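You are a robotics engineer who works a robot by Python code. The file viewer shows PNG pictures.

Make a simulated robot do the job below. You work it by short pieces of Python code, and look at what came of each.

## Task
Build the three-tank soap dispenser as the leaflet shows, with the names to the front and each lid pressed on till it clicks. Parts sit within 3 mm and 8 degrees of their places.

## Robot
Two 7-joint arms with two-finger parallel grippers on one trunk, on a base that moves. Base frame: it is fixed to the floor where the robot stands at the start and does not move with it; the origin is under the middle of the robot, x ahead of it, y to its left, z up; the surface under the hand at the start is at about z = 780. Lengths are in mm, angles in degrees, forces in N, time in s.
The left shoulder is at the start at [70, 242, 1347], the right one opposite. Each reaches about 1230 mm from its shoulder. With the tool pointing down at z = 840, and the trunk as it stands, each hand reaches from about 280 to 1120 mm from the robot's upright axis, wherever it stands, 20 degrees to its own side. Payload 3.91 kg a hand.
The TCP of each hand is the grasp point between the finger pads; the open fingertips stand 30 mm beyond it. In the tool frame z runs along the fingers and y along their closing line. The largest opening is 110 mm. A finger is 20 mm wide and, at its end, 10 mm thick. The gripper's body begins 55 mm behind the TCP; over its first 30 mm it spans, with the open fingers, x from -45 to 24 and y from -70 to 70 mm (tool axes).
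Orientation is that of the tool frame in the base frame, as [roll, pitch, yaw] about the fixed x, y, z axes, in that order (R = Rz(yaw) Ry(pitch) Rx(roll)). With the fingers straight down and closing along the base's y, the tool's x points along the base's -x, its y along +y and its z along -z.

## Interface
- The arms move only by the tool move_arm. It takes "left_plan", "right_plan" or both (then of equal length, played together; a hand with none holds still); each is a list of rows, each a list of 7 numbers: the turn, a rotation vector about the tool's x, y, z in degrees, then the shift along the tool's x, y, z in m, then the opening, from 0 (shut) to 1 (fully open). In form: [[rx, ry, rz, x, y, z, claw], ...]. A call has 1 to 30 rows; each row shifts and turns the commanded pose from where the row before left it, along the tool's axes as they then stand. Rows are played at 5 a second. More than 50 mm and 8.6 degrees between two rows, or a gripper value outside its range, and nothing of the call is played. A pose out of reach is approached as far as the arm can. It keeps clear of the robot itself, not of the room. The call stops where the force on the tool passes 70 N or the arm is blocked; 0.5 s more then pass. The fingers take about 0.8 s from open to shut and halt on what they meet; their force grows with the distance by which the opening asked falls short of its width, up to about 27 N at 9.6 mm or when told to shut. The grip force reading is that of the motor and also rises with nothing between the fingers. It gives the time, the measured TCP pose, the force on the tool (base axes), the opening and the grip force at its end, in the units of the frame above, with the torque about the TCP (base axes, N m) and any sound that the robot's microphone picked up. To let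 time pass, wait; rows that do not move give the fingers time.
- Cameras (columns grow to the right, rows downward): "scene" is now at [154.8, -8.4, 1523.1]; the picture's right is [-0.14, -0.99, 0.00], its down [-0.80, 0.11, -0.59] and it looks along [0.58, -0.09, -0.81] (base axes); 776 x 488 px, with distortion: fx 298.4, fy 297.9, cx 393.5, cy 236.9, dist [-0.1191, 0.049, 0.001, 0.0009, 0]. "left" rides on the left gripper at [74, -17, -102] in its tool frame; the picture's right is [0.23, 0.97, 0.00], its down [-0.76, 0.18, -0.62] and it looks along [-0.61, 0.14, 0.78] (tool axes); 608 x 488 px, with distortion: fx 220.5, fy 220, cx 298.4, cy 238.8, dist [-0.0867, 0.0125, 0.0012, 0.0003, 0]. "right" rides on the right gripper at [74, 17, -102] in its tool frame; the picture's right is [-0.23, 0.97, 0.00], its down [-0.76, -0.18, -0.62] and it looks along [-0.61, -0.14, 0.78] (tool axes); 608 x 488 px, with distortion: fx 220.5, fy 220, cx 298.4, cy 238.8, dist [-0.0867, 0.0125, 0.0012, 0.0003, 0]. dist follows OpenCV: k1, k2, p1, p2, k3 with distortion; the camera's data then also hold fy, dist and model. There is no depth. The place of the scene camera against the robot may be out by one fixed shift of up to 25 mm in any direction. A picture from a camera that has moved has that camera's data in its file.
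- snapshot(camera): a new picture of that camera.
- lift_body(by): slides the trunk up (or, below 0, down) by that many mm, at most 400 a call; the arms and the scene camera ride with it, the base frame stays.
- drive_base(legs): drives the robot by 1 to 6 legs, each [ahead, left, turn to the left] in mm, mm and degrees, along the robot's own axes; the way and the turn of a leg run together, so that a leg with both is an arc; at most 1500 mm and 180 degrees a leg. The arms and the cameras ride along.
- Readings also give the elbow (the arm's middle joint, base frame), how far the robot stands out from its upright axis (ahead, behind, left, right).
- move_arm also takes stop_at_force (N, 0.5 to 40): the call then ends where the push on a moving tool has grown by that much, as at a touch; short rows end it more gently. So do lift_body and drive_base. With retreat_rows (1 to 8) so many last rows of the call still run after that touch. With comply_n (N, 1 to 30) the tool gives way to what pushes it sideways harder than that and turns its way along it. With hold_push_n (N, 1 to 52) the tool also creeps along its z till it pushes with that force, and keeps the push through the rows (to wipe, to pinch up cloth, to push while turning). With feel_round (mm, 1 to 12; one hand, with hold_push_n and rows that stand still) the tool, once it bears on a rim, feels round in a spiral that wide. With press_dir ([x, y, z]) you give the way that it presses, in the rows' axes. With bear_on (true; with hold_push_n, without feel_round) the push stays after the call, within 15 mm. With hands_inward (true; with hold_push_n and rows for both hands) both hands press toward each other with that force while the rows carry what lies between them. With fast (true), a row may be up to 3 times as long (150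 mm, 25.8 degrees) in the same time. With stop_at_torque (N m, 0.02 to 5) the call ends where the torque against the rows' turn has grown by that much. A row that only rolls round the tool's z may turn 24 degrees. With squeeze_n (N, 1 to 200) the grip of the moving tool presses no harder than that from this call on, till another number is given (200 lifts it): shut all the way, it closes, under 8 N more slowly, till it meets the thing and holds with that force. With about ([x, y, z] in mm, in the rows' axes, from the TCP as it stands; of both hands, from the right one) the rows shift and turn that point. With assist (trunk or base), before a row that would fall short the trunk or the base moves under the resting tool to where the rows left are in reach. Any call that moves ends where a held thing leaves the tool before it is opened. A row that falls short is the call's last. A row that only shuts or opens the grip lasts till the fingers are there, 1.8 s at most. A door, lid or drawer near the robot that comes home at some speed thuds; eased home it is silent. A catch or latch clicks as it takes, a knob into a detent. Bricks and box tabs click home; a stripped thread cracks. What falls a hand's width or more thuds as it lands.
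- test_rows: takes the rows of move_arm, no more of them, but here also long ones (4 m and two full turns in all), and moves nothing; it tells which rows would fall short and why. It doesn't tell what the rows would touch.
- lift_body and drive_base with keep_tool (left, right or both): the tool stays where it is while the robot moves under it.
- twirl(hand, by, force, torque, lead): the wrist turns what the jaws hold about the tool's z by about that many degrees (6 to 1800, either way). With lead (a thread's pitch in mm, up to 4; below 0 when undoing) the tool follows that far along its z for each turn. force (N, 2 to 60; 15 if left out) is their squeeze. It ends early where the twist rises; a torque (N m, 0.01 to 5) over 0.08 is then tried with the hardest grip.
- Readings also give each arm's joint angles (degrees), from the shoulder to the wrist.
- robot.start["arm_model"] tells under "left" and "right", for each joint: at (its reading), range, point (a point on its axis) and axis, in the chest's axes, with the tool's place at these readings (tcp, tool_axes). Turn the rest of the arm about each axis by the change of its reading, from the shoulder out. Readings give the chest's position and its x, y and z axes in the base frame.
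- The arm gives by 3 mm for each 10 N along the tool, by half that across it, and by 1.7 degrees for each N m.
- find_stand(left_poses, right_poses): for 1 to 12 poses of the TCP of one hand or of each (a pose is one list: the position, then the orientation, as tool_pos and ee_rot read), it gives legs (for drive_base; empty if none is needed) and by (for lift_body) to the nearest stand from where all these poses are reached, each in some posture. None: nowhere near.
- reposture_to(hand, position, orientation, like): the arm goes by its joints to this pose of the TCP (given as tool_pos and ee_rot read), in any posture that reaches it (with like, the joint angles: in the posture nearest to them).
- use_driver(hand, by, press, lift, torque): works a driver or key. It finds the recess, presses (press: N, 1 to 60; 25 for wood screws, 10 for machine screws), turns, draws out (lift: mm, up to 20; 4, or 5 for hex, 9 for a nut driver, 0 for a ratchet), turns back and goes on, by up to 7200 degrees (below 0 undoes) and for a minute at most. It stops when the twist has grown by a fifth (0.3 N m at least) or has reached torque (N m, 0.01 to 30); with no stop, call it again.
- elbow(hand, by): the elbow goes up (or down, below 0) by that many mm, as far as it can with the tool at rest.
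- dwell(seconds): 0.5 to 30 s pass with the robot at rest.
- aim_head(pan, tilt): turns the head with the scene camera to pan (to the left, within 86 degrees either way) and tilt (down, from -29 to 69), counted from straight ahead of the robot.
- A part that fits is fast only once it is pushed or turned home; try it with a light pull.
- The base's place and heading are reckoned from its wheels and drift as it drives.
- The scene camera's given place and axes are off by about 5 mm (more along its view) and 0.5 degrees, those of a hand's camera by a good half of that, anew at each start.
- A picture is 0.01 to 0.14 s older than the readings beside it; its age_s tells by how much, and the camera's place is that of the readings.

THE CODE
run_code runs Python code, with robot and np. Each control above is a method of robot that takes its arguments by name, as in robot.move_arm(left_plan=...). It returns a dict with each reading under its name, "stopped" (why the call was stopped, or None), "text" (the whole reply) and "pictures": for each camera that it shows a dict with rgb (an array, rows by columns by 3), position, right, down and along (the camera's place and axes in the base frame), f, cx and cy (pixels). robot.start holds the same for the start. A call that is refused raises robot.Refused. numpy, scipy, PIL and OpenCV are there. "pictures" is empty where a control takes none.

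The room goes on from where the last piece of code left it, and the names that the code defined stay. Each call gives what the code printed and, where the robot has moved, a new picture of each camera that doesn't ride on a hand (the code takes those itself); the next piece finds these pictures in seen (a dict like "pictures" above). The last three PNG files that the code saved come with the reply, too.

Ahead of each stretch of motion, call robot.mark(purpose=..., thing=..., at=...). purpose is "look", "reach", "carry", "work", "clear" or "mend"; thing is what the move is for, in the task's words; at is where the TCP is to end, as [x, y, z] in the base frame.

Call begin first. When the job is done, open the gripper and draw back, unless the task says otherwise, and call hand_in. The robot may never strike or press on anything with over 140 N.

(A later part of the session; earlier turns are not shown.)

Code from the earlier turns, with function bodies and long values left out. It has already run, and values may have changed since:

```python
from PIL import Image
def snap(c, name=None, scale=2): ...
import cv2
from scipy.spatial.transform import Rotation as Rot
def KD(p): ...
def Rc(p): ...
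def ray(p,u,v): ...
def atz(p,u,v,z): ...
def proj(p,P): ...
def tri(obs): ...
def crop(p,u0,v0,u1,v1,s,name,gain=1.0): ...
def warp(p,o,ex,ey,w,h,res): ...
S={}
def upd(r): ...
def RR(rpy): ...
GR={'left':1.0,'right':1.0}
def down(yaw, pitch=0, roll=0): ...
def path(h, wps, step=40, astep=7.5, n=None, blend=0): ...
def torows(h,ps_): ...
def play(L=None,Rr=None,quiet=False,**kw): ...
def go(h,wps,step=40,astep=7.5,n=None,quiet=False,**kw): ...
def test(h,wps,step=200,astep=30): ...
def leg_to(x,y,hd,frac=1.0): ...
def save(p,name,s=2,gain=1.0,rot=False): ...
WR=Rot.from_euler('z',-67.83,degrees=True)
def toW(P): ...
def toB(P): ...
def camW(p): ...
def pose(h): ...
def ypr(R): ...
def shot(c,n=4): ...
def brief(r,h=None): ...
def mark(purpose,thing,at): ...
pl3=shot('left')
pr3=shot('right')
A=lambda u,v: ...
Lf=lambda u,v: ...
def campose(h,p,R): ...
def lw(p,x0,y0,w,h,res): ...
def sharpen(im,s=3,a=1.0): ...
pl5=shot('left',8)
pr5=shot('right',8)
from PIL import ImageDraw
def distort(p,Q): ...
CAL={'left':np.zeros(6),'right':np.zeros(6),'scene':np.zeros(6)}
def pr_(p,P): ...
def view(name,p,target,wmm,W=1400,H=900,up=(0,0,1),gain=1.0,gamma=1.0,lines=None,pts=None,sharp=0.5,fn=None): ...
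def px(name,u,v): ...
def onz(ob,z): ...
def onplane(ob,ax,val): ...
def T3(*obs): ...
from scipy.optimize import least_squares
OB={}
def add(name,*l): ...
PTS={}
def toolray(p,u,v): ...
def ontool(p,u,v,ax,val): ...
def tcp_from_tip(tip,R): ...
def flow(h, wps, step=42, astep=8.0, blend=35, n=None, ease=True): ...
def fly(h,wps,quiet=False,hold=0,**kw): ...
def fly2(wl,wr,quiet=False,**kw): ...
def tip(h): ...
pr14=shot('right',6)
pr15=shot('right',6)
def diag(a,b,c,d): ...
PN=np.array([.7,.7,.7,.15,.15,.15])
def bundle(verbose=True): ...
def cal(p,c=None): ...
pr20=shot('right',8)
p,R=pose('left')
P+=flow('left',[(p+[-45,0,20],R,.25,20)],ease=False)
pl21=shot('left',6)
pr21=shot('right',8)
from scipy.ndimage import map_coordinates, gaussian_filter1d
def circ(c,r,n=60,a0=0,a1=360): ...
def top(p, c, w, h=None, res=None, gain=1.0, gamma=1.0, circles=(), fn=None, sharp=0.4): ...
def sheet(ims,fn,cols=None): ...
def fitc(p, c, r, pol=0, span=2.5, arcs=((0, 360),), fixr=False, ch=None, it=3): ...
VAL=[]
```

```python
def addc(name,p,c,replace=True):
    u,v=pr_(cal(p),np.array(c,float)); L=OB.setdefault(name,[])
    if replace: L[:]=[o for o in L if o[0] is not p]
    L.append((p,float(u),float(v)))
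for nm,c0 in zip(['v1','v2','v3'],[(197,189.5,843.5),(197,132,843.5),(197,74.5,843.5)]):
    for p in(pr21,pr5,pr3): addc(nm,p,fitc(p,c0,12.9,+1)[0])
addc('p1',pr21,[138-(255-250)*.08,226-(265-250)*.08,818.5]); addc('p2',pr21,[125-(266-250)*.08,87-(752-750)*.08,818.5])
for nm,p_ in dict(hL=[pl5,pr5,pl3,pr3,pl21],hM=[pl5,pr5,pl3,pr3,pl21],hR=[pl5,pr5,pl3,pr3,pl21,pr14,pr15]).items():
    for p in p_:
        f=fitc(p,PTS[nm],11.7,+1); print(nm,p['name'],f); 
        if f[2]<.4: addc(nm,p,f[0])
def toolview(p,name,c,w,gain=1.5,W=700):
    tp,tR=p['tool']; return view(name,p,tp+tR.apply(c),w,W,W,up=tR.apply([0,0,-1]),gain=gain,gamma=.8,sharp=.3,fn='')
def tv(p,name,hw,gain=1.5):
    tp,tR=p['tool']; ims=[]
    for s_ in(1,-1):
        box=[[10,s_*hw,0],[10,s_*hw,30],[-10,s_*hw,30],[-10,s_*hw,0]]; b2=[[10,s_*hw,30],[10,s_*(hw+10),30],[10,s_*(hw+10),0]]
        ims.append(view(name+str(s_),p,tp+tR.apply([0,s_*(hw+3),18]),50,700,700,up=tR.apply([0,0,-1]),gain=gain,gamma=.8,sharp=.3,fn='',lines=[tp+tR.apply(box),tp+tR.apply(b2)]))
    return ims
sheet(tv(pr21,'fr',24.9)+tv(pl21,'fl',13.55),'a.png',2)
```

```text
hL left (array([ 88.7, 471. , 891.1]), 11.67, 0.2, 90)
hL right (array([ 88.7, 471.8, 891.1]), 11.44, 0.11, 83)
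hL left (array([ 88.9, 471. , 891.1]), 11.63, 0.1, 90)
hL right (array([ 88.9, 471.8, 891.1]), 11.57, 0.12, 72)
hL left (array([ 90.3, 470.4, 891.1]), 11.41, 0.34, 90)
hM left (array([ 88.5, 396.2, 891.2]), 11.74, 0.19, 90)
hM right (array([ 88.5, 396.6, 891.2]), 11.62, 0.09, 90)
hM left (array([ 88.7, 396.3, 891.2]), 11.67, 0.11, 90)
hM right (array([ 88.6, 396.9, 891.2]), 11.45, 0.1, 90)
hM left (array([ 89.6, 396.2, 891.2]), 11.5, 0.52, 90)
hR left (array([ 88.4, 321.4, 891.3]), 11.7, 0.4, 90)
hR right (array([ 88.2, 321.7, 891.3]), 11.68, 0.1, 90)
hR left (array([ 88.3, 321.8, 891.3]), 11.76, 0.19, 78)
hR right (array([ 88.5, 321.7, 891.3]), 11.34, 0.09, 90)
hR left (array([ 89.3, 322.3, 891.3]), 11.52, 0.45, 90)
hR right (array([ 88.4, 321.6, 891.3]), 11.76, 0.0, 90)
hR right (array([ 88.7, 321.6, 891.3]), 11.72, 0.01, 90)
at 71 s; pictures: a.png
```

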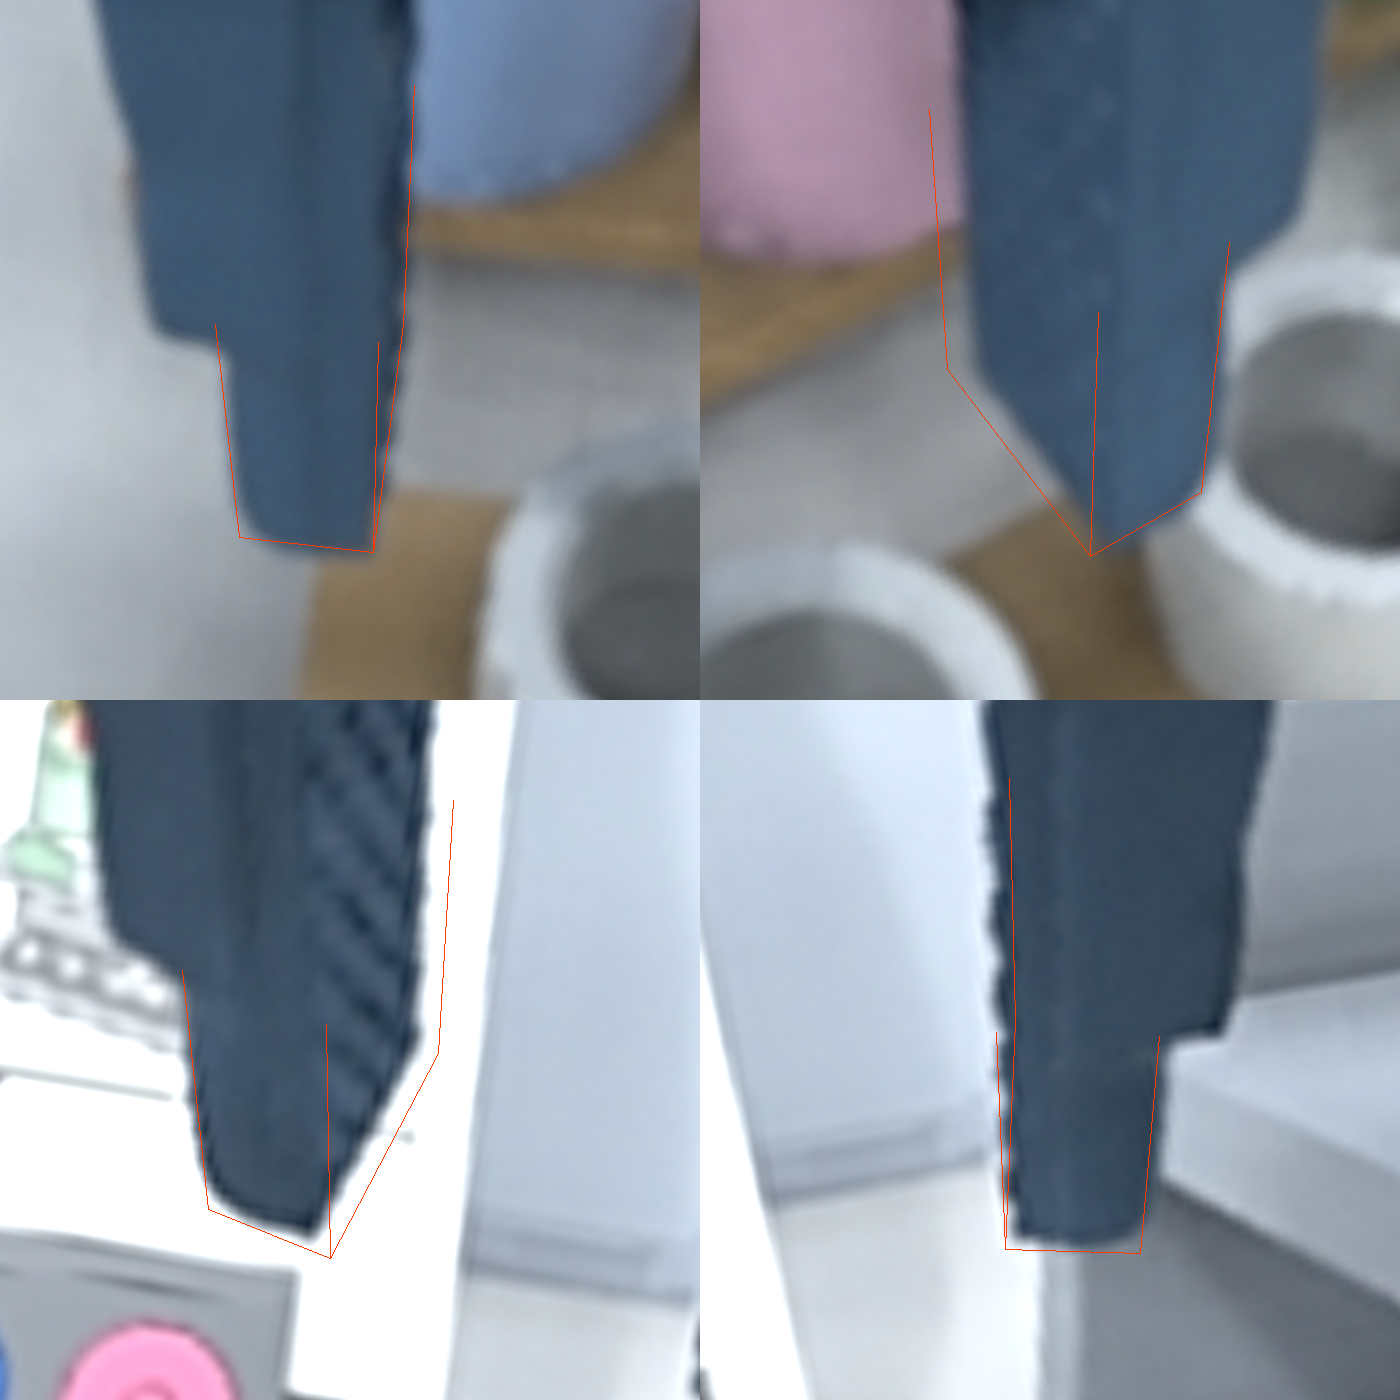

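```python
FING=[(px('fr1',372,558),1,24.9),(px('fr-1',408,552),-1,24.9),(px('fl1',315,538),1,13.55),(px('fl-1',315,541),-1,13.55)]
def bundle(verbose=True):
    names=[n for n in OB if len(OB[n])>=2]
    shots={}
    for n in names:
        for p,u,v in OB[n]: shots.setdefault(id(p),p)
    sid={k:i for i,k in enumerate(shots)}; cams=['left','right','scene']; ns=len(sid)
    X0=np.array([PTS[n] if n in PTS else T3(*OB[n])[0] for n in names])
    x0=np.concatenate([np.concatenate([CAL[c] for c in cams]),np.concatenate([shots[k].get('delta',np.zeros(6)) for k in shots]),X0.ravel(),[0,0]])
    R0={k:Rc(p) for k,p in shots.items()}
    oi=np.array([(i,sid[id(p)]) for i,n in enumerate(names) for p,u,v in OB[n]]); uv=np.array([(u,v) for n in names for p,u,v in OB[n]])
    keys=list(shots); ms=[oi[:,1]==j for j in range(ns)]
    FF=[(p['name'],p,Rc(p),p['tool'][0],p['tool'][1].as_matrix(),u,v,s_,hw) for (p,u,v),s_,hw in FING]
    def res(x,detail=False):
        C={c:x[6*i:6*i+6] for i,c in enumerate(cams)}; D=x[18:18+6*ns].reshape(-1,6); X=x[18+6*ns:-2].reshape(-1,3)
        E=np.zeros_like(uv)
        cc=np.array([C[shots[k]['name']] for k in keys])+D; RM=Rot.from_rotvec(cc[:,3:],degrees=True).as_matrix()
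        for j,k in enumerate(keys):
            p=shots[k]; m=ms[j]
            a,b=distort(p,(X[oi[m,0]]-p['position']-R0[k]@cc[j,:3])@(R0[k]@RM[j])); E[m]=np.stack([a,b],-1)-uv[m]
        F=[]; RC={c:Rot.from_rotvec(C[c][3:],degrees=True).as_matrix() for c in cams[:2]}
        for nm,p,R_,tp,tR,u,v,s_,hw in FF:
            P=tp+tR@np.array([10+x[-1],s_*(hw+x[-2]),30]); a,b=distort(p,(P-p['position']-R_@C[nm][:3])@(R_@RC[nm])); F+=[a-u,b-v]
        if detail: return E,C,D,X,F
        r=[E.ravel()/.35,np.array(F)/.3,x[-2:]/[1,.4]]
        for c in cams: r.append(C[c]/(np.array([2.5,2.5,3,.3,.3,.3]) if c!='scene' else np.array([15,15,15,.5,.5,.5])))
        r.append((D/PN).ravel())
        return np.concatenate(r)
    s=least_squares(res,x0,loss='soft_l1',f_scale=2)
    E,C,D,X,F=res(s.x,True); print('fingers',np.round(F,1),s.x[-2:])
    for c in cams: CAL[c]=C[c].copy(); print(c,np.round(C[c],2).tolist())
    for k in keys: shots[k]['delta']=D[sid[k]].copy()
    for i,(n,P) in enumerate(zip(names,X)):
        PTS[n]=P
        if verbose is True or (verbose and n in verbose.split()): print(n,P,np.round(np.hypot(*E[oi[:,0]==i].T),1))
    return s
s=bundle('hL hM hR sL sM sR v1 v2 v3 p1 p2 footBL'); print(pr21['delta'],pl21.get('delta'))
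```

```text
fingers [ 0.4  0.  -0.2  0.1 -0.3 -0.3  0.3  0.2] [ 0.8 -0. ]
left [-0.92, -0.97, -4.65, 0.03, 0.16, -0.18]
right [3.56, 1.81, 1.45, -0.22, -0.07, -0.24]
scene [-12.89, 3.24, 11.85, 0.06, 0.03, 0.19]
hL [ 89.1 471.1 891. ] [0.3 0.3 0.2 0.1 0.1 0. ]
hM [ 88.9 396.4 891.1] [0.1 0.2 0.1 0.1 0.1]
hR [ 88.8 321.5 891.1] [0.2 0.2 0.1 0.1 0.1 0.  0.1]
sL [ 48.2 471.2 890.7] [0.  0.3 0.3 0.1 0.2 0.2]
sM [ 47.9 396.5 890.9] [0.2 0.3 0.4 0.2 0.1 0.3]
sR [ 48.1 321.7 891.1] [0.1 0.1 0.3 0.1 0.1 0.1 0.2]
v1 [198.3 189.2 841.2] [0.2 0.1 0.  0. ]
v2 [198.1 131.  841.2] [0.3 0.2 0.2 0.1]
v3 [198.1  72.7 840.8] [0.2 0.1 0.2 0.1]
p1 [139.5 226.2 813.4] [0.6 1.2 0.8 0. ]
p2 [125.1  86.3 816.7] [0.3 0.2 0.2]
footBL [138.7 514.3 779.4] [0.  0.1]
[ 0.4  0.7 -0.  -0.1  0.   0.1] [-0.1  0.  -0.  -0.  -0.  -0. ]
at 71 s; pictures: none, as the robot has not moved
```

```python
R0=down(0)
def settle(h,target,R,g=None,tol=.5,quiet=True):
    p,Rm=pose(h)
    if np.linalg.norm(p-target)>tol: go(h,[(target,R,g)],n=1,quiet=quiet)
def inhand(p,c_tool,r,pol,**kw):
    tp,tR=p['tool']; f=fitc(p,tp+tR.apply(c_tool),r,pol,**kw); return tR.inv().apply(f[0]-tp),f[1:]
mark('reach','valve',[198,189.2,849])
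fly('right',[([198,189.2,872],R0,.43),([198,189.2,849],R0,.43,14)],blend=0)
go('right',[(None,None,0)],n=1,squeeze_n=15)
pg=pose('right')[0]
mark('carry','valve',[89,471,928])
fly('right',[([pg[0],pg[1],905],R0,0,20),([110,215,975],R0,0),([89,400,995],R0,0),([89,471,988],R0,0)],blend=40)
pr22=shot('right',6); pl22=shot('left',6); save(pr22,'right.png',2,1.3,True)
print(inhand(pr22,[0,0,pg[2]-841],12.9,+1))
view('l22',pl22,[89,471,920],120,900,900,gain=1.1)
```

```text
right W [197.3 188.1 848.9] ypr [-0.1 -0.2 -0.4] F [-0.5 -0.7 -0.4] T [0.02, -0.01, 0.0] w 46.8 gf 0.1 q [ 32  42 -59  96  48 -81  46] elb [-167. -144. 1144.]
t 72.3 stopped: None
right W [197.2 188.2 849.1] ypr [ 0.  -0.3 -0.3] F [0.6 1.6 0. ] T [0.08, 0.0, 0.03] w 37.5 gf 13.0 q [ 32  42 -59  96  48 -81  46] elb [-167. -147. 1144.]
t 73.1 stopped: None
right W [ 86.8 470.1 989.8] ypr [-0.2  0.3  0.1] F [ 0.1 -0.3  1. ] T [-0.01, 0.04, -0.01] w 37.4 gf 16.4 q [  36   24  -66  112   43 -103   72] elb [ -93.    6. 1092.]
t 76.2 stopped: None
(array([-0.3,  1.1,  8.1]), (13.37, 0.11, 90))
at 76 s; pictures: scene, right.png, l22.png
```

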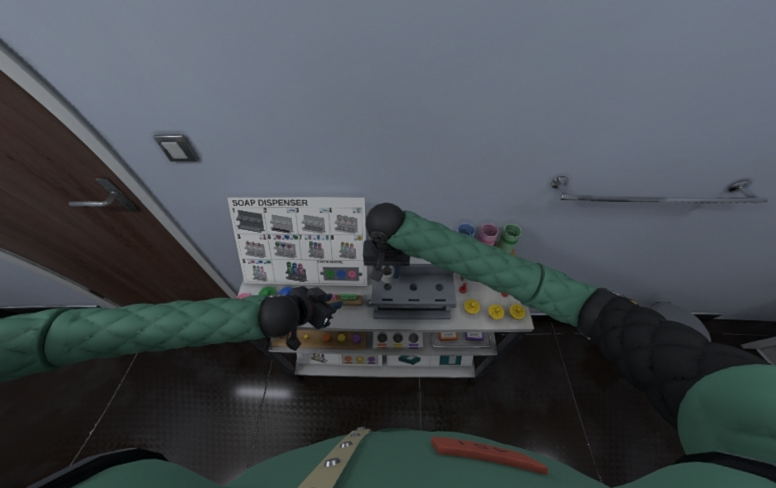

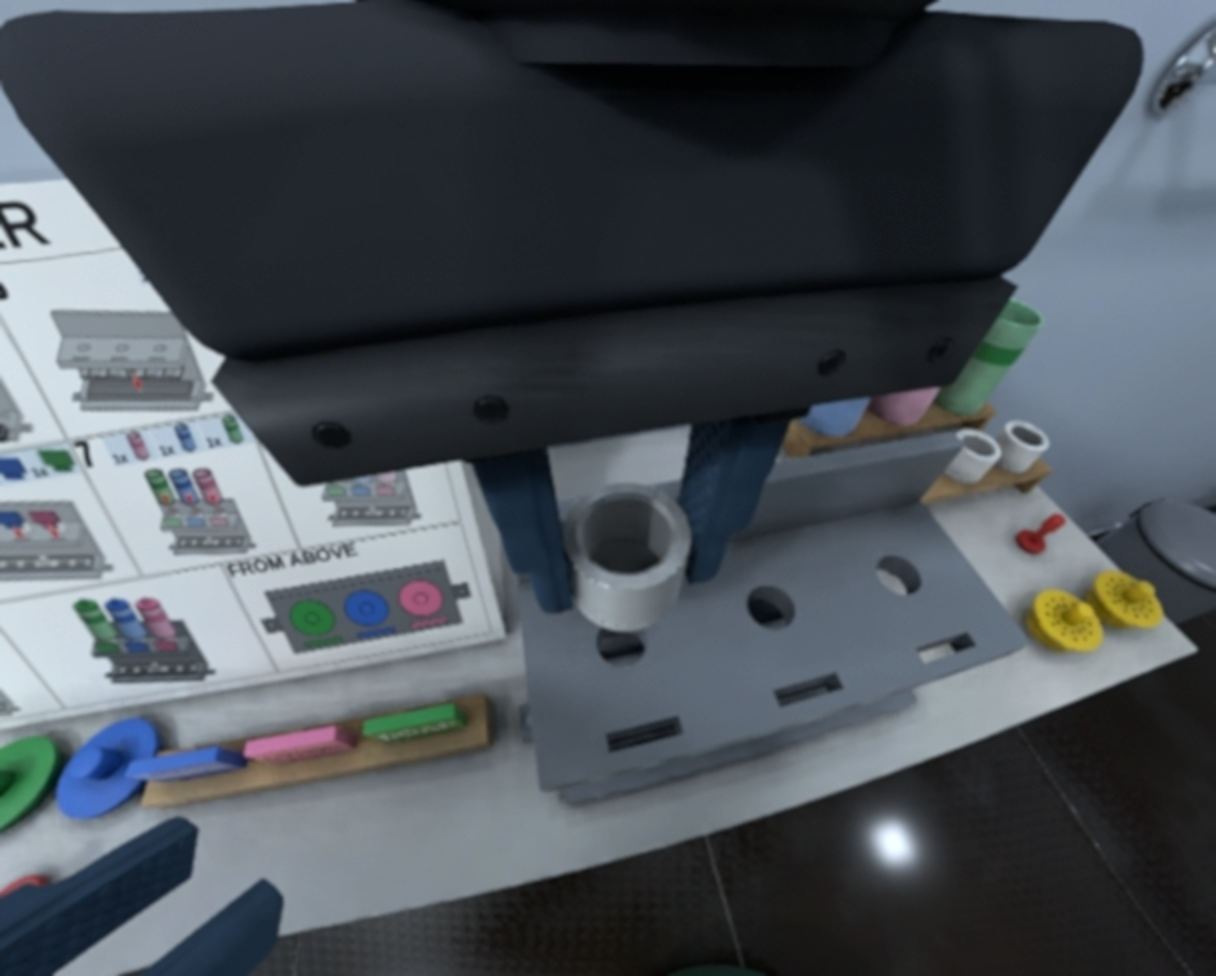

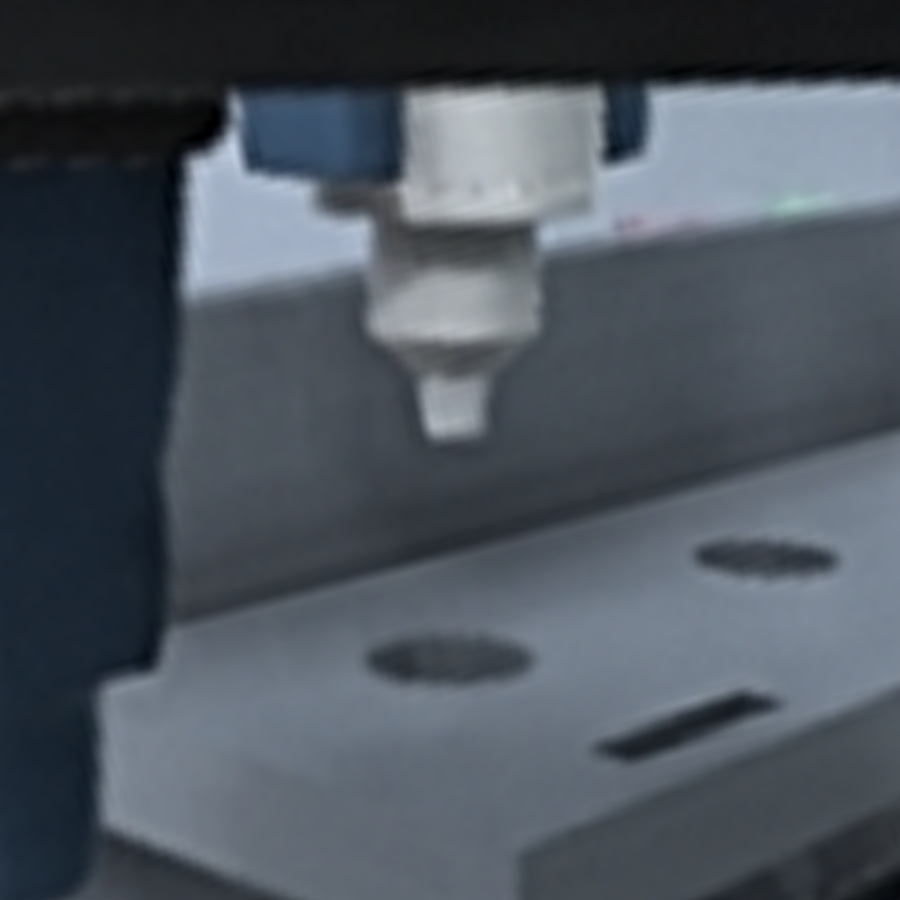

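```python
print([fitc(pr22,PTS[n],11.7,+1,arcs=a,fixr=True) for n,a in[('hL',((100,260),)),('hM',((0,360),)),('hR',((0,360),))]])
def onaxis(ob,c):
    q=cal(ob[0]); d=ray(q,ob[1],ob[2]); v=np.array([c[0],c[1],0])-q['position']; v[2]=0; t=(v@v)/(d@v); return q['position']+t*d
for a in [(455,440),(454,330),(454,215),(450,659)]: print(onaxis(px('l22',*a),[88,470.5]))
tp=pr22['tool'][0]
top(pr22,[tp[0],tp[1],tp[2]-8.1],70,res=.1,gain=1.6,circles=[([tp[0]+.3,tp[1]+1.1,tp[2]-8.1],13.37),([tp[0]+.3,tp[1]+1.1,tp[2]-8.1],19)],fn='a.png')
```

```text
[(array([ 89. , 471.3, 891. ]), 11.7, 0.15, 40), (array([ 88.4, 396. , 891.1]), 11.7, 0.1, 90), (array([ 88.2, 320.9, 891.1]), 11.7, 0.1, 63)]
[ 88.3 470.8 921.4]
[ 88.4 470.9 936.2]
[ 88.4 470.9 951.3]
[ 88.8 471.2 891. ]
at 76 s; pictures: a.png
```

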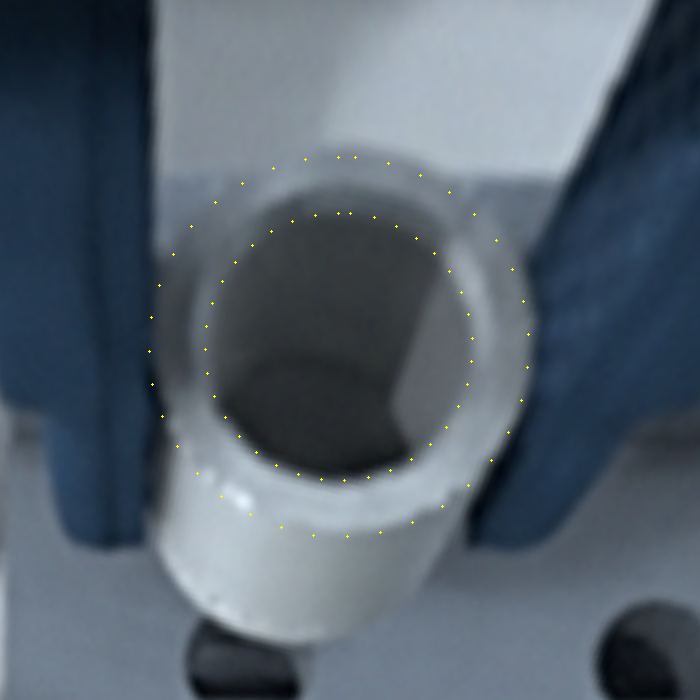

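```python
def lower(h,xy,z1,z2,R,F=6,step=4,g=0,fast=14):
    fly(h,[([*xy,z1],R,g,fast)],quiet=True)
    r=go(h,[([*xy,z1-min(3,z1-z2)],R,g,3),([*xy,z2],R,g,step)],stop_at_force=F)
    return r
r=lower('right',(88.0,470.9),952,925,R0)
pl23=shot('left',6); view('l23',pl23,[89,471,905],120,900,700,gain=1.1)
```

```text
right W [ 88.7 469.1 927.6] ypr [ 0.2  0.1 -0.1] F [0.8 0.2 0.6] T [0.02, 0.02, -0.02] w 37.4 gf 15.9 q [ 34  24 -67 108  40 -98  70] elb [-115.    8. 1076.]
t 80.3 stopped: stopped in row 7 (right hand): the force on the tool changed by as much as was asked; the commanded pose now lies on the row's line, as far along as the tool got
  > stopped in row 7 (right hand): the force on the tool changed by as much as was asked; the commanded pose now lies on the row's line, as far along as the tool got
at 80 s; pictures: scene, l23.png
```

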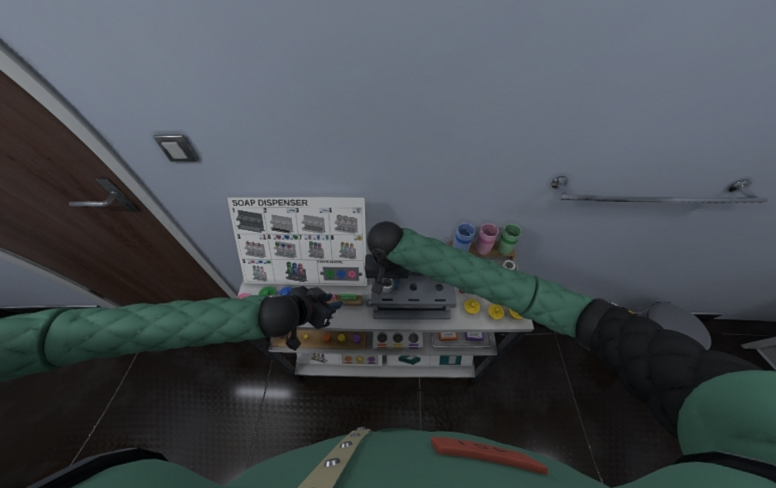

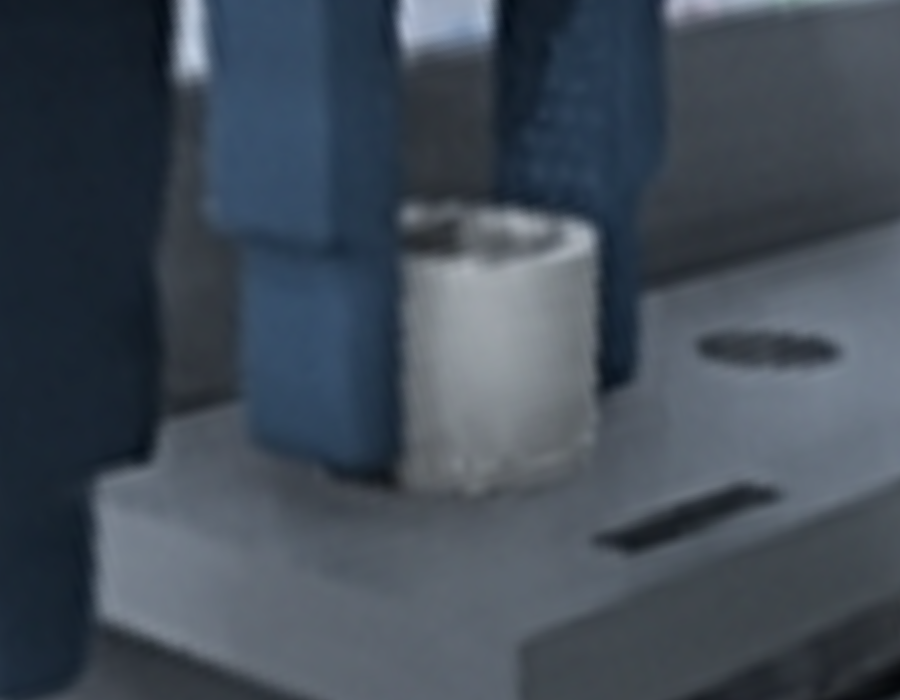

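```python
def release(h,g,wait=2):
    p,R=pose(h); P=[(p,R,g)]*(1+wait); GR[h]=g; return P
def valve(src,dst):
    p,R=pose('right')
    mark('clear','valve',[p[0],p[1],975])
    P=release('right',.43,1)+flow('right',[([p[0],p[1],978],R0,.43,25)],ease=False)[:1]
    play(Rr=P,quiet=True)
    mark('reach','valve',[*src,849])
    fly('right',[([p[0],p[1],985],R0,.43),([100,230,975],R0,.43),([src[0]-5,src[1],915],R0,.43),([*src,880],R0,.43,25)],blend=40,quiet=True)
    fly('right',[([*src,849],R0,.43,14)],quiet=True)
    go('right',[(None,None,0)],n=1,squeeze_n=15)
    pg=pose('right')[0]
    if not 35<S['right_gripper_width']<40: return None
    mark('carry','valve',[*dst,928])
    dx=src[0]-pg[0]
    fly('right',[([pg[0],pg[1],905],R0,0,20),([110,215,975],R0,0),([dst[0]-dx,dst[1]-25,990],R0,0),([dst[0]-dx,dst[1],975],R0,0,20)],blend=40)
    return dx
dx=valve((198.1,131.0),(88.9,396.4)); print(dx)
pr24=shot('right',6); pl24=shot('left',6); save(pr24,'right.png',2,1.3,True)
view('l24',pl24,[89,420,920],160,1100,800,gain=1.1)
```

```text
right W [199.8 131.  849.9] ypr [ 0.3 -0.  -0.4] F [-0.  -3.   1.5] T [-0.08, 0.02, 0.03] w 37.4 gf 12.8 q [ 31  46 -58  96  50 -79  42] elb [-186. -175. 1159.]
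t 87.3 stopped: None
right W [ 92.4 395.7 975.5] ypr [-0.2  0.2  0.5] F [0.2 0.  0.4] T [0.02, 0.0, -0.01] w 37.4 gf 13.2 q [  34   31  -63  115   44 -100   68] elb [-128.  -55. 1105.]
t 90.7 stopped: None
-1.700776215100774
at 91 s; pictures: scene, right.png, l24.png
```

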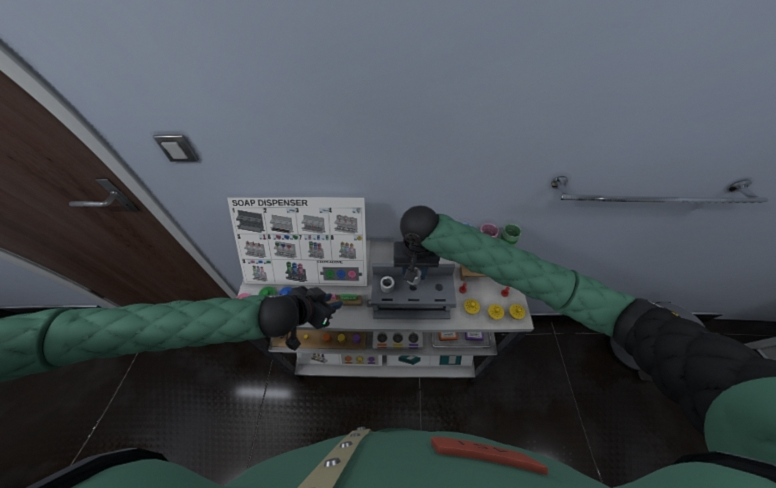

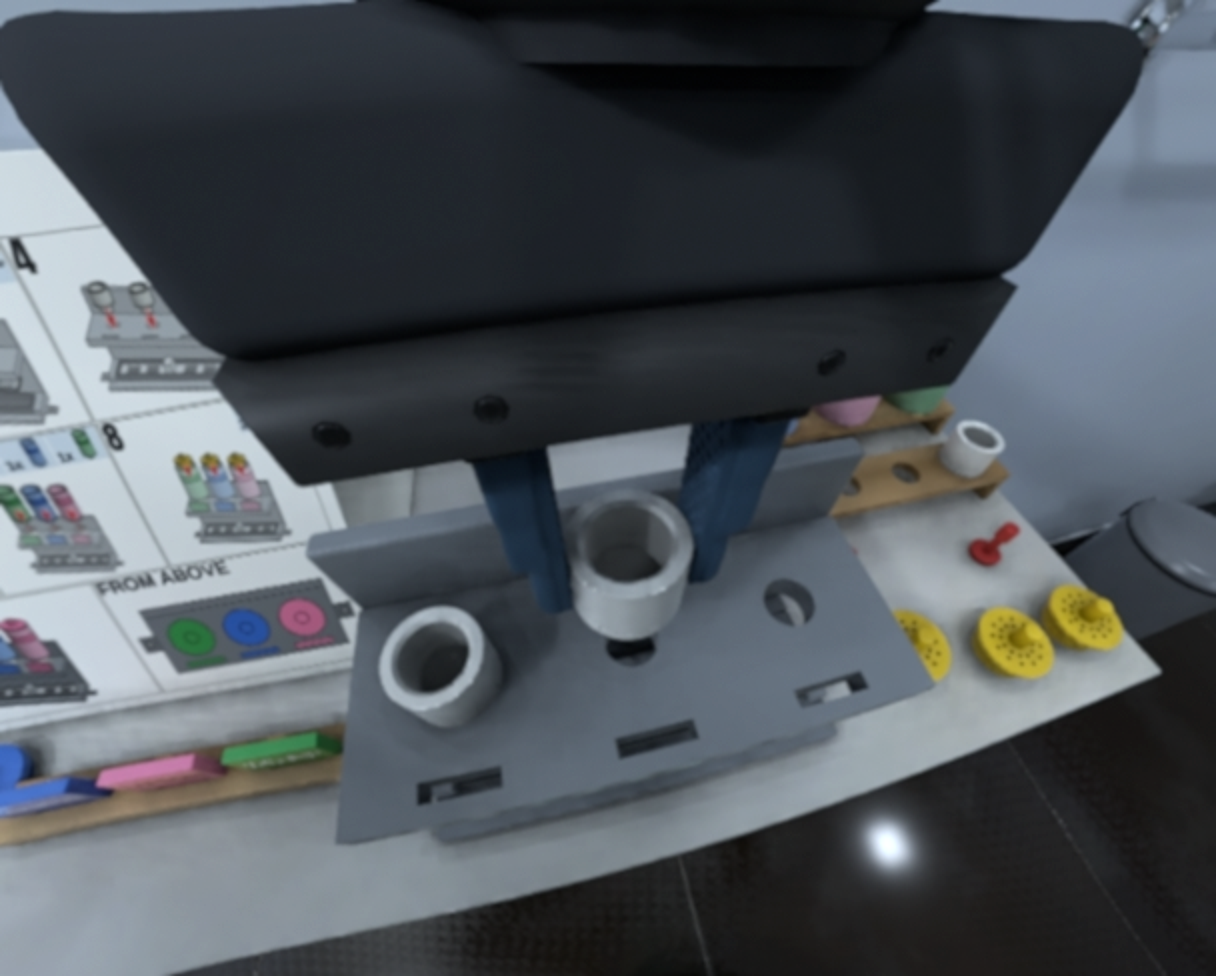

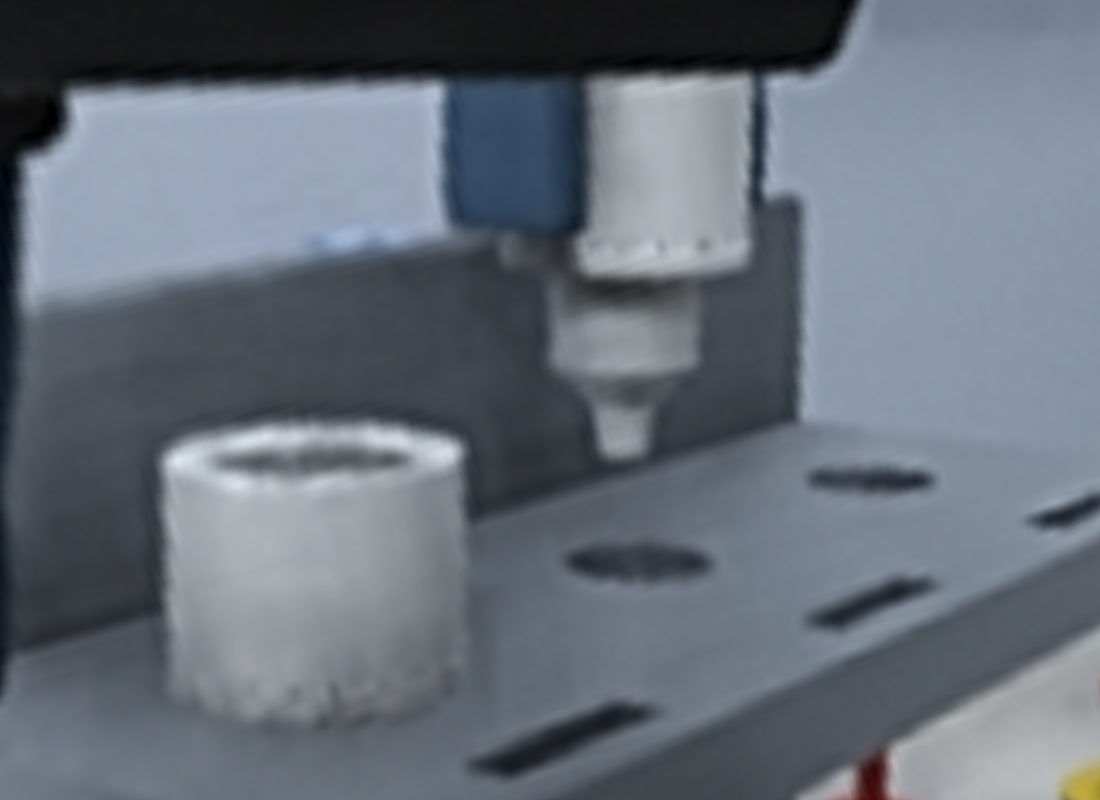

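```python
r=lower('right',(90.2,396.2),952,925,R0)
z=pose('right')[0][2]
if z<931.5:
    dx=valve((198.1,72.7),(88.8,321.5)); print(dx)
    pr25=shot('right',6); pl25=shot('left',6); save(pr25,'right.png',2,1.3,True)
    view('l25',pl25,[89,380,920],160,1100,800,gain=1.1)
```

```text
right W [ 90.2 394.6 943.7] ypr [ 0.3  0.1 -0.2] F [ 0.3 -0.5  0.4] T [-0.01, -0.07, 0.0] w 37.4 gf 12.9 q [ 33  31 -64 113  42 -98  67] elb [-136.  -55. 1097.]
t 93.4 stopped: stopped in row 6 (right hand): the force on the tool changed by as much as was asked; the commanded pose now lies on the row's line, as far along as the tool got
  > stopped in row 6 (right hand): the force on the tool changed by as much as was asked; the commanded pose now lies on the row's line, as far along as the tool got
at 93 s; pictures: scene
```

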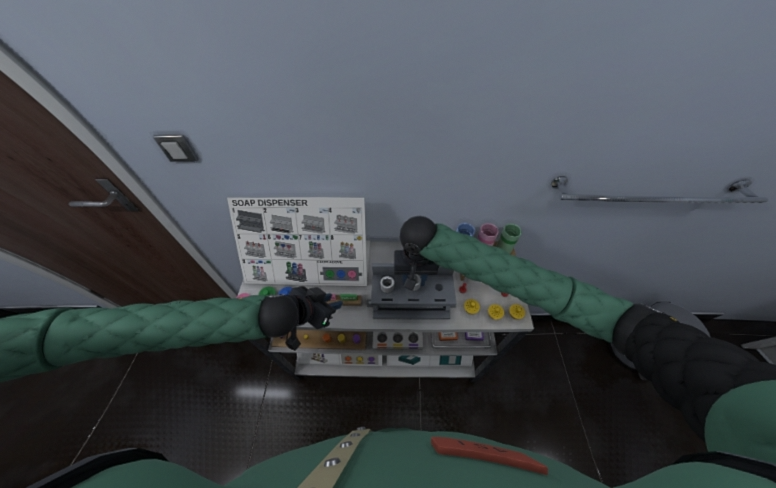

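```python
pr25=shot('right',6); pl25=shot('left',8)
view('l25',pl25,[89,396,900],70,900,700,gain=1.2)
tp=pr25['tool'][0]
f=fitc(pr25,[tp[0]-1.5,tp[1],tp[2]-8.9],13.2,+1); print(f, fitc(pr25,[tp[0]-1.5,tp[1],tp[2]-37.9],19,-1,arcs=((110,250),),fixr=True), fitc(pr25,PTS['hR'],11.7,+1), fitc(pr25,[89,471,920.5],13,+1))
top(pr25,[tp[0],tp[1],tp[2]-8.9],70,res=.1,gain=1.6,circles=[(f[0],f[1]),(f[0],19)],fn='a.png')
```

```text
(array([ 87.8, 396.9, 934.8]), 13.37, 0.23, 83) (array([ 87.9, 396.7, 905.8]), 19.0, 0.08, 35) (array([ 88.1, 322.4, 891.1]), 11.7, 0.08, 78) (array([ 87.2, 471.6, 920.5]), 13.0, 0.08, 90)
at 93 s; pictures: l25.png, a.png
```

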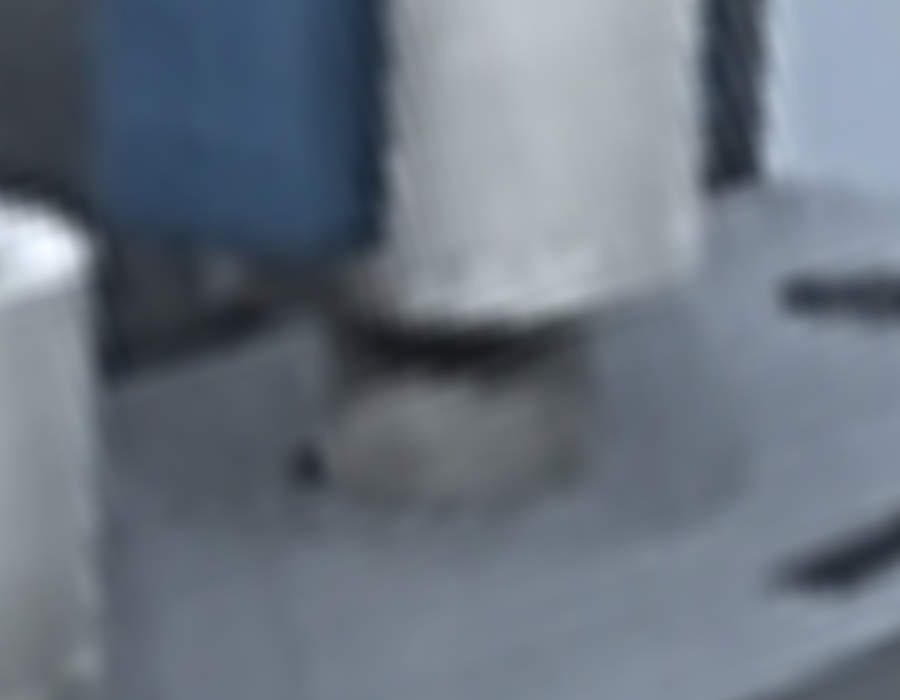

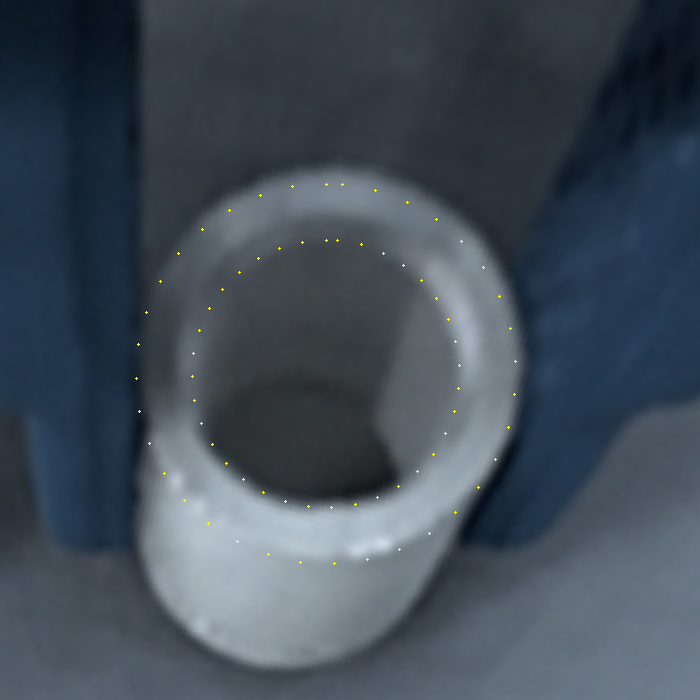

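```python
def shot(c,n=4):
    ims=[]
    for i in range(n):
        r=robot.snapshot(camera=c); p=r['pictures'][c]; ims.append(p['rgb'].astype(float))
    if 'left_tool_pos' in r: upd(r)
    p=camW(p); p['rgb']=np.clip(np.mean(ims,0)+.5,0,255).astype(np.uint8)
    if c!='scene': p['tool']=pose(c)
    p['name']=c
    return p
print(pose('right')[0]); q=shot('right',1); print(pose('right')[0], q['tool'][1].inv().apply(q['position']-q['tool'][0]), pr25['tool'][1].inv().apply(pr25['position']-pr25['tool'][0]), pr22['tool'][1].inv().apply(pr22['position']-pr22['tool'][0]),pr21['tool'][1].inv().apply(pr21['position']-pr21['tool'][0]))
p,R=pose('right')
r=go('right',[(p+[.8,.6,-1.5],R,0,2),(p+[.8,.6,-18],R,0,3)],stop_at_force=8)
```

```text
[ 90.2 394.6 943.7]
[ 90.2 394.6 943.7] [  74.1   18.8 -101.3] [  74.1   18.8 -101.3] [  73.6   17.8 -100.8] [  73.9   16.6 -101.1]
right W [ 89.9 396.4 926.9] ypr [ 0.3  0.1 -0.1] F [-0.4 -0.3  3.8] T [0.03, -0.05, 0.0] w 37.4 gf 13.1 q [ 32  30 -64 111  41 -96  66] elb [-139.  -52. 1090.]
t 95.1 stopped: None
at 95 s; pictures: scene
```

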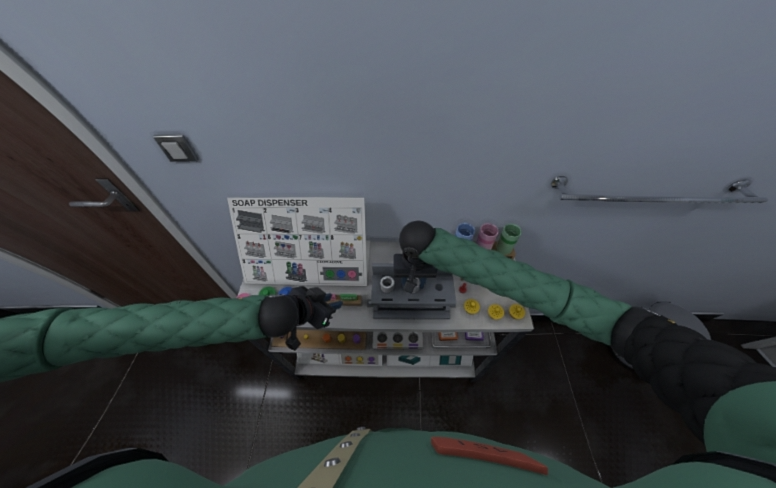

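```python
OFFS={}
for h,pre in(('left','pl'),('right','pr')):
    L=[]
    for k,p in list(globals().items()):
        if k.startswith(pre) and isinstance(p,dict) and 'tool' in p:
            tp,tR=p['tool']; L.append((k,tR.inv().apply(p['position']-tp),tR.inv()*Rot.from_matrix(Rc(p))))
    o=np.array([l[1] for l in L]); Rm=Rot.concatenate([l[2] for l in L]).mean(); dv=np.array([(l[2]*Rm.inv()).as_rotvec(degrees=True) for l in L])
    print(h,len(L),np.round(o.mean(0),2).tolist(),np.round(o.std(0),2).tolist(),np.round(dv.std(0),3).tolist())
    OFFS[h]=(o.mean(0),Rm)
    for l,d in zip(L,dv): print('  ',l[0],l[1],np.round(d,2).tolist())
```

```text
left 18 [73.54, -17.59, -101.83] [0.58, 0.73, 0.85] [0.078, 0.077, 0.055]
   pl3 [  72.6  -17.5 -100.2] [0.02, 0.1, 0.03]
   pl4 [  73.4  -16.1 -103.1] [-0.13, 0.12, -0.01]
   pl5 [  72.6  -18.1 -101.6] [-0.04, -0.15, 0.07]
   pl9 [  73.1  -18.5 -101.8] [0.08, 0.02, -0.01]
   pl12 [  73.5  -18.1 -102.6] [-0.09, -0.02, -0.0]
   pl13 [  73.6  -18.  -102.6] [-0.08, -0.03, -0.0]
   pl14 [  73.3  -17.9 -102.8] [-0.02, 0.08, 0.07]
   pl15 [  73.5  -18.2 -102.6] [-0.1, -0.01, 0.01]
   pl16 [  74.3  -16.5 -102.3] [0.21, 0.05, 0.04]
   pl17 [  72.5  -18.4 -101. ] [-0.02, -0.02, -0.07]
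   pl18 [  73.7  -17.5 -101.1] [0.02, 0.03, 0.1]
   pl19 [  74.6  -16.4 -100.6] [0.07, 0.05, 0.06]
   pl20 [  74.2  -18.9 -101. ] [0.01, -0.2, -0.05]
   pl21 [  74.1  -17.3 -102.4] [0.05, -0.07, -0.01]
   pl22 [  74.   -17.4 -102.5] [0.02, 0.01, -0.0]
   pl23 [  73.9  -17.3 -102.6] [0.05, 0.01, -0.02]
   pl24 [  73.4  -17.4 -101.1] [-0.03, 0.01, -0.1]
   pl25 [  73.4  -17.4 -101.1] [-0.02, 0.0, -0.09]
right 20 [74.09, 17.7, -101.14] [0.72, 0.8, 0.72] [0.086, 0.084, 0.074]
   pr3 [  72.8   19.2 -101. ] [-0.07, -0.04, -0.09]
   pr5 [  73.3   18.3 -102.9] [-0.0, 0.09, 0.09]
   pr6 [  74.2   17.4 -100.1] [0.0, -0.04, -0.13]
   pr7 [  74.7   17.8 -102.2] [0.03, 0.2, -0.02]
   pr8 [  73.1   16.3 -101.7] [-0.07, 0.04, 0.02]
   pr9 [  73.7   16.4 -100.6] [0.01, -0.04, -0.02]
   pr10 [  74.8   17.9 -100.5] [-0.15, 0.01, 0.05]
   pr11 [  74.1   18.5 -101.1] [0.18, -0.14, -0.11]
   pr12 [  73.2   17.7 -100.1] [-0.03, -0.02, 0.11]
   pr13 [  74.7   17.3 -101. ] [0.02, -0.0, 0.04]
   pr14 [  73.4   17.2 -100.2] [-0.08, -0.03, 0.06]
   pr15 [  75.6   16.7 -100.4] [0.02, -0.12, -0.03]
   pr16 [  74.    18.7 -102.1] [0.05, -0.17, 0.04]
   pr18 [  74.9   17.6 -101.4] [-0.09, 0.02, -0.09]
   pr19 [  74.9   17.6 -101.4] [-0.09, 0.03, -0.09]
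   pr20 [  74.9   17.7 -101.3] [0.01, 0.03, -0.09]
   pr21 [  73.9   16.6 -101.1] [0.14, 0.13, 0.04]
   pr22 [  73.6   17.8 -100.8] [0.17, 0.04, 0.01]
   pr24 [  74.    18.6 -101.8] [-0.01, -0.01, 0.1]
   pr25 [  74.1   18.8 -101.3] [-0.07, 0.03, 0.1]
at 95 s; pictures: none, as the robot has not moved
```

```python
def fuse(h,p):
    tp,tR=pose(h); o,Rm=OFFS[h]; R2=Rot.from_matrix(Rc(p))*Rm.inv(); R=Rot.concatenate([tR,R2]).mean()
    return (tp+p['position']-R.apply(o))/2,R
def shot(c,n=4):
    ims=[]
    for i in range(n):
        r=robot.snapshot(camera=c); p=r['pictures'][c]; ims.append(p['rgb'].astype(float))
    if 'left_tool_pos' in r: upd(r)
    p=camW(p); p['rgb']=np.clip(np.mean(ims,0)+.5,0,255).astype(np.uint8)
    if c!='scene':
        tp,tR=fuse(c,p); o,Rm=OFFS[c]; p['tool']=(tp,tR); p['position']=tp+tR.apply(o); p['right'],p['down'],p['along']=(tR*Rm).as_matrix().T
    p['name']=c
    return p
CMD={h:shot(h,1)['tool'] for h in('left','right')}
CMD['right']=(CMD['right'][0]-[0,0,1.0],CMD['right'][1])
_pose=pose
def cmd(h): return CMD[h][0].copy(),CMD[h][1]
def withcmd(f):
    def g(*a,**k):
        global pose
        old=pose; pose=cmd
        try: return f(*a,**k)
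        finally: pose=old
    return g
path=withcmd(path); flow=withcmd(flow); torows=withcmd(torows)
def track(h,last,r,kw):
    m,Rm=pose(h); F=np.linalg.norm(r[h+'_ft_force']); q,Q,g=last
    if r['stopped'] or kw.get('hold_push_n') or kw.get('comply_n'):
        Fw=WR.inv().apply(r[h+'_ft_force']); q2=m-(Fw*[.15,.15,.3] if F>3 else 0)
        same=np.degrees((Q.inv()*Rm).magnitude())<1.5
        q2=np.where(abs(q2-q)<1.2,.5*(q+q2),q2)
        CMD[h]=(q2,Q*Rot.from_rotvec((Q.inv()*Rm).as_rotvec()*(.2 if same else 1)))
    else:
        k=.3 if F<2.5 else 0
        if np.linalg.norm(m-q)>8: k=1; print('!! off by',m-q)
        CMD[h]=(q+k*(m-q),Q*Rot.from_rotvec((Q.inv()*Rm).as_rotvec()*(.2 if k<1 else 1)))
def play(L=None,Rr=None,quiet=False,**kw):
    a={}
    if L and Rr:
        while len(L)<len(Rr): L=L+[L[-1]]
        while len(Rr)<len(L): Rr=Rr+[Rr[-1]]
    if L: a['left_plan']=torows('left',L)
    if Rr: a['right_plan']=torows('right',Rr)
    n=len(L or Rr)
    for i in range(0,n,30):
        r=robot.move_arm(**{k:v[i:i+30] for k,v in a.items()},**kw); upd(r)
        if r['stopped']: break
    if L: GR['left']=L[-1][2]; track('left',L[-1],r,kw)
    if Rr: GR['right']=Rr[-1][2]; track('right',Rr[-1],r,kw)
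    extra=[l for l in r['text'].split('\n') if not l.startswith(('time_s','left_','right_','trunk travel','robot x','stands out','chest','head pan')) and 'joints allow' not in l]
    if not quiet or r['stopped'] or extra: brief(r,None if (L and Rr) else ('left' if L else 'right'))
    return r
def release(h,g,wait=1):
    p,R=cmd(h); return [(p,R,g)]*(1+wait)
def then(h,P,wps,**kw):
    # rows P followed by a smooth path from where they end
    old=CMD[h]; og=GR[h]; CMD[h]=P[-1][:2]; GR[h]=P[-1][2]
    try: return P+flow(h,wps,**kw)
    finally: CMD[h]=old; GR[h]=og
def PL(h,P,**kw): return play(L=P,**kw) if h=='left' else play(Rr=P,**kw)
src=(198.1,72.7); dst=(88.8,321.5)
p,R=cmd('right')
mark('clear','valve',[p[0],p[1],975])
PL('right',then('right',release('right',.43),[([p[0],p[1],965],R0,.43,22)],ease=False),quiet=True)
mark('reach','valve',[*src,849])
fly('right',[([p[0],p[1]-15,985],R0,.43),([100,230,975],R0,.43),([src[0]-5,src[1],915],R0,.43),([*src,880],R0,.43,25)],blend=40)
fly('right',[([*src,849],R0,.43,14)])
go('right',[(None,None,0)],n=1,squeeze_n=15)
pg=shot('right',1)['tool'][0]; dx=src[0]-pg[0]; print(dx)
mark('carry','valve',[*dst,928])
fly('right',[([pg[0],pg[1],905],R0,0,20),([110,200,975],R0,0),([dst[0]-dx,dst[1]-25,990],R0,0),([dst[0]-dx,dst[1],975],R0,0,20)],blend=40)
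pr26=shot('right',6); pl26=shot('left',6); tp=pr26['tool'][0]; print(tp)
fv=fitc(pr26,[tp[0]+dx,tp[1],tp[2]-(pg[2]-811.5)],19,-1,arcs=((125,235),),fixr=True); fh=fitc(pr26,PTS['hR'],11.7,+1,arcs=((110,250),),fixr=True); print(fv,fh)
view('l26',pl26,[89,380,920],160,1100,800,gain=1.1); save(pr26,'right.png',2,1.3,True)
```

```text
right W [196.3  72.1 879.1] ypr [-0.4 -0.1 -0.2] F [-0.9  0.2  0.3] T [0.01, -0.02, 0.01] w 47.4 gf 0.2 q [ 30  51 -54  98  54 -79  39] elb [-210. -209. 1190.]
t 100.8 stopped: None
right W [196.   73.7 847.2] ypr [-0.4 -0.2 -0.1] F [ 0.8 -0.1 -0.8] T [-0.02, -0.0, 0.04] w 47.4 gf 0.0 q [ 29  50 -55  95  53 -77  38] elb [-209. -200. 1176.]
t 101.9 stopped: None
right W [197.6  73.  848.8] ypr [-0.3 -0.4 -0. ] F [-0.2 -0.6 -0.3] T [0.0, 0.03, 0.01] w 37.7 gf 13.5 q [ 29  50 -55  95  53 -77  38] elb [-208. -198. 1174.]
t 102.9 stopped: None
0.6039857502571238
right W [ 88.3 322.3 974.5] ypr [-0.3 -0.5 -0.1] F [-0.8  0.1 -0.4] T [-0.01, -0.02, -0.02] w 37.7 gf 12.9 q [ 32  38 -60 118  47 -98  65] elb [-158. -116. 1127.]
t 106.4 stopped: None
[ 88.7 322.1 975.1]
(array([ 89.8, 323.1, 937.4]), 19.0, 0.09, 26) (array([ 88.2, 322.1, 891.1]), 11.7, 0.11, 35)
at 106 s; pictures: scene, l26.png, right.png
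```

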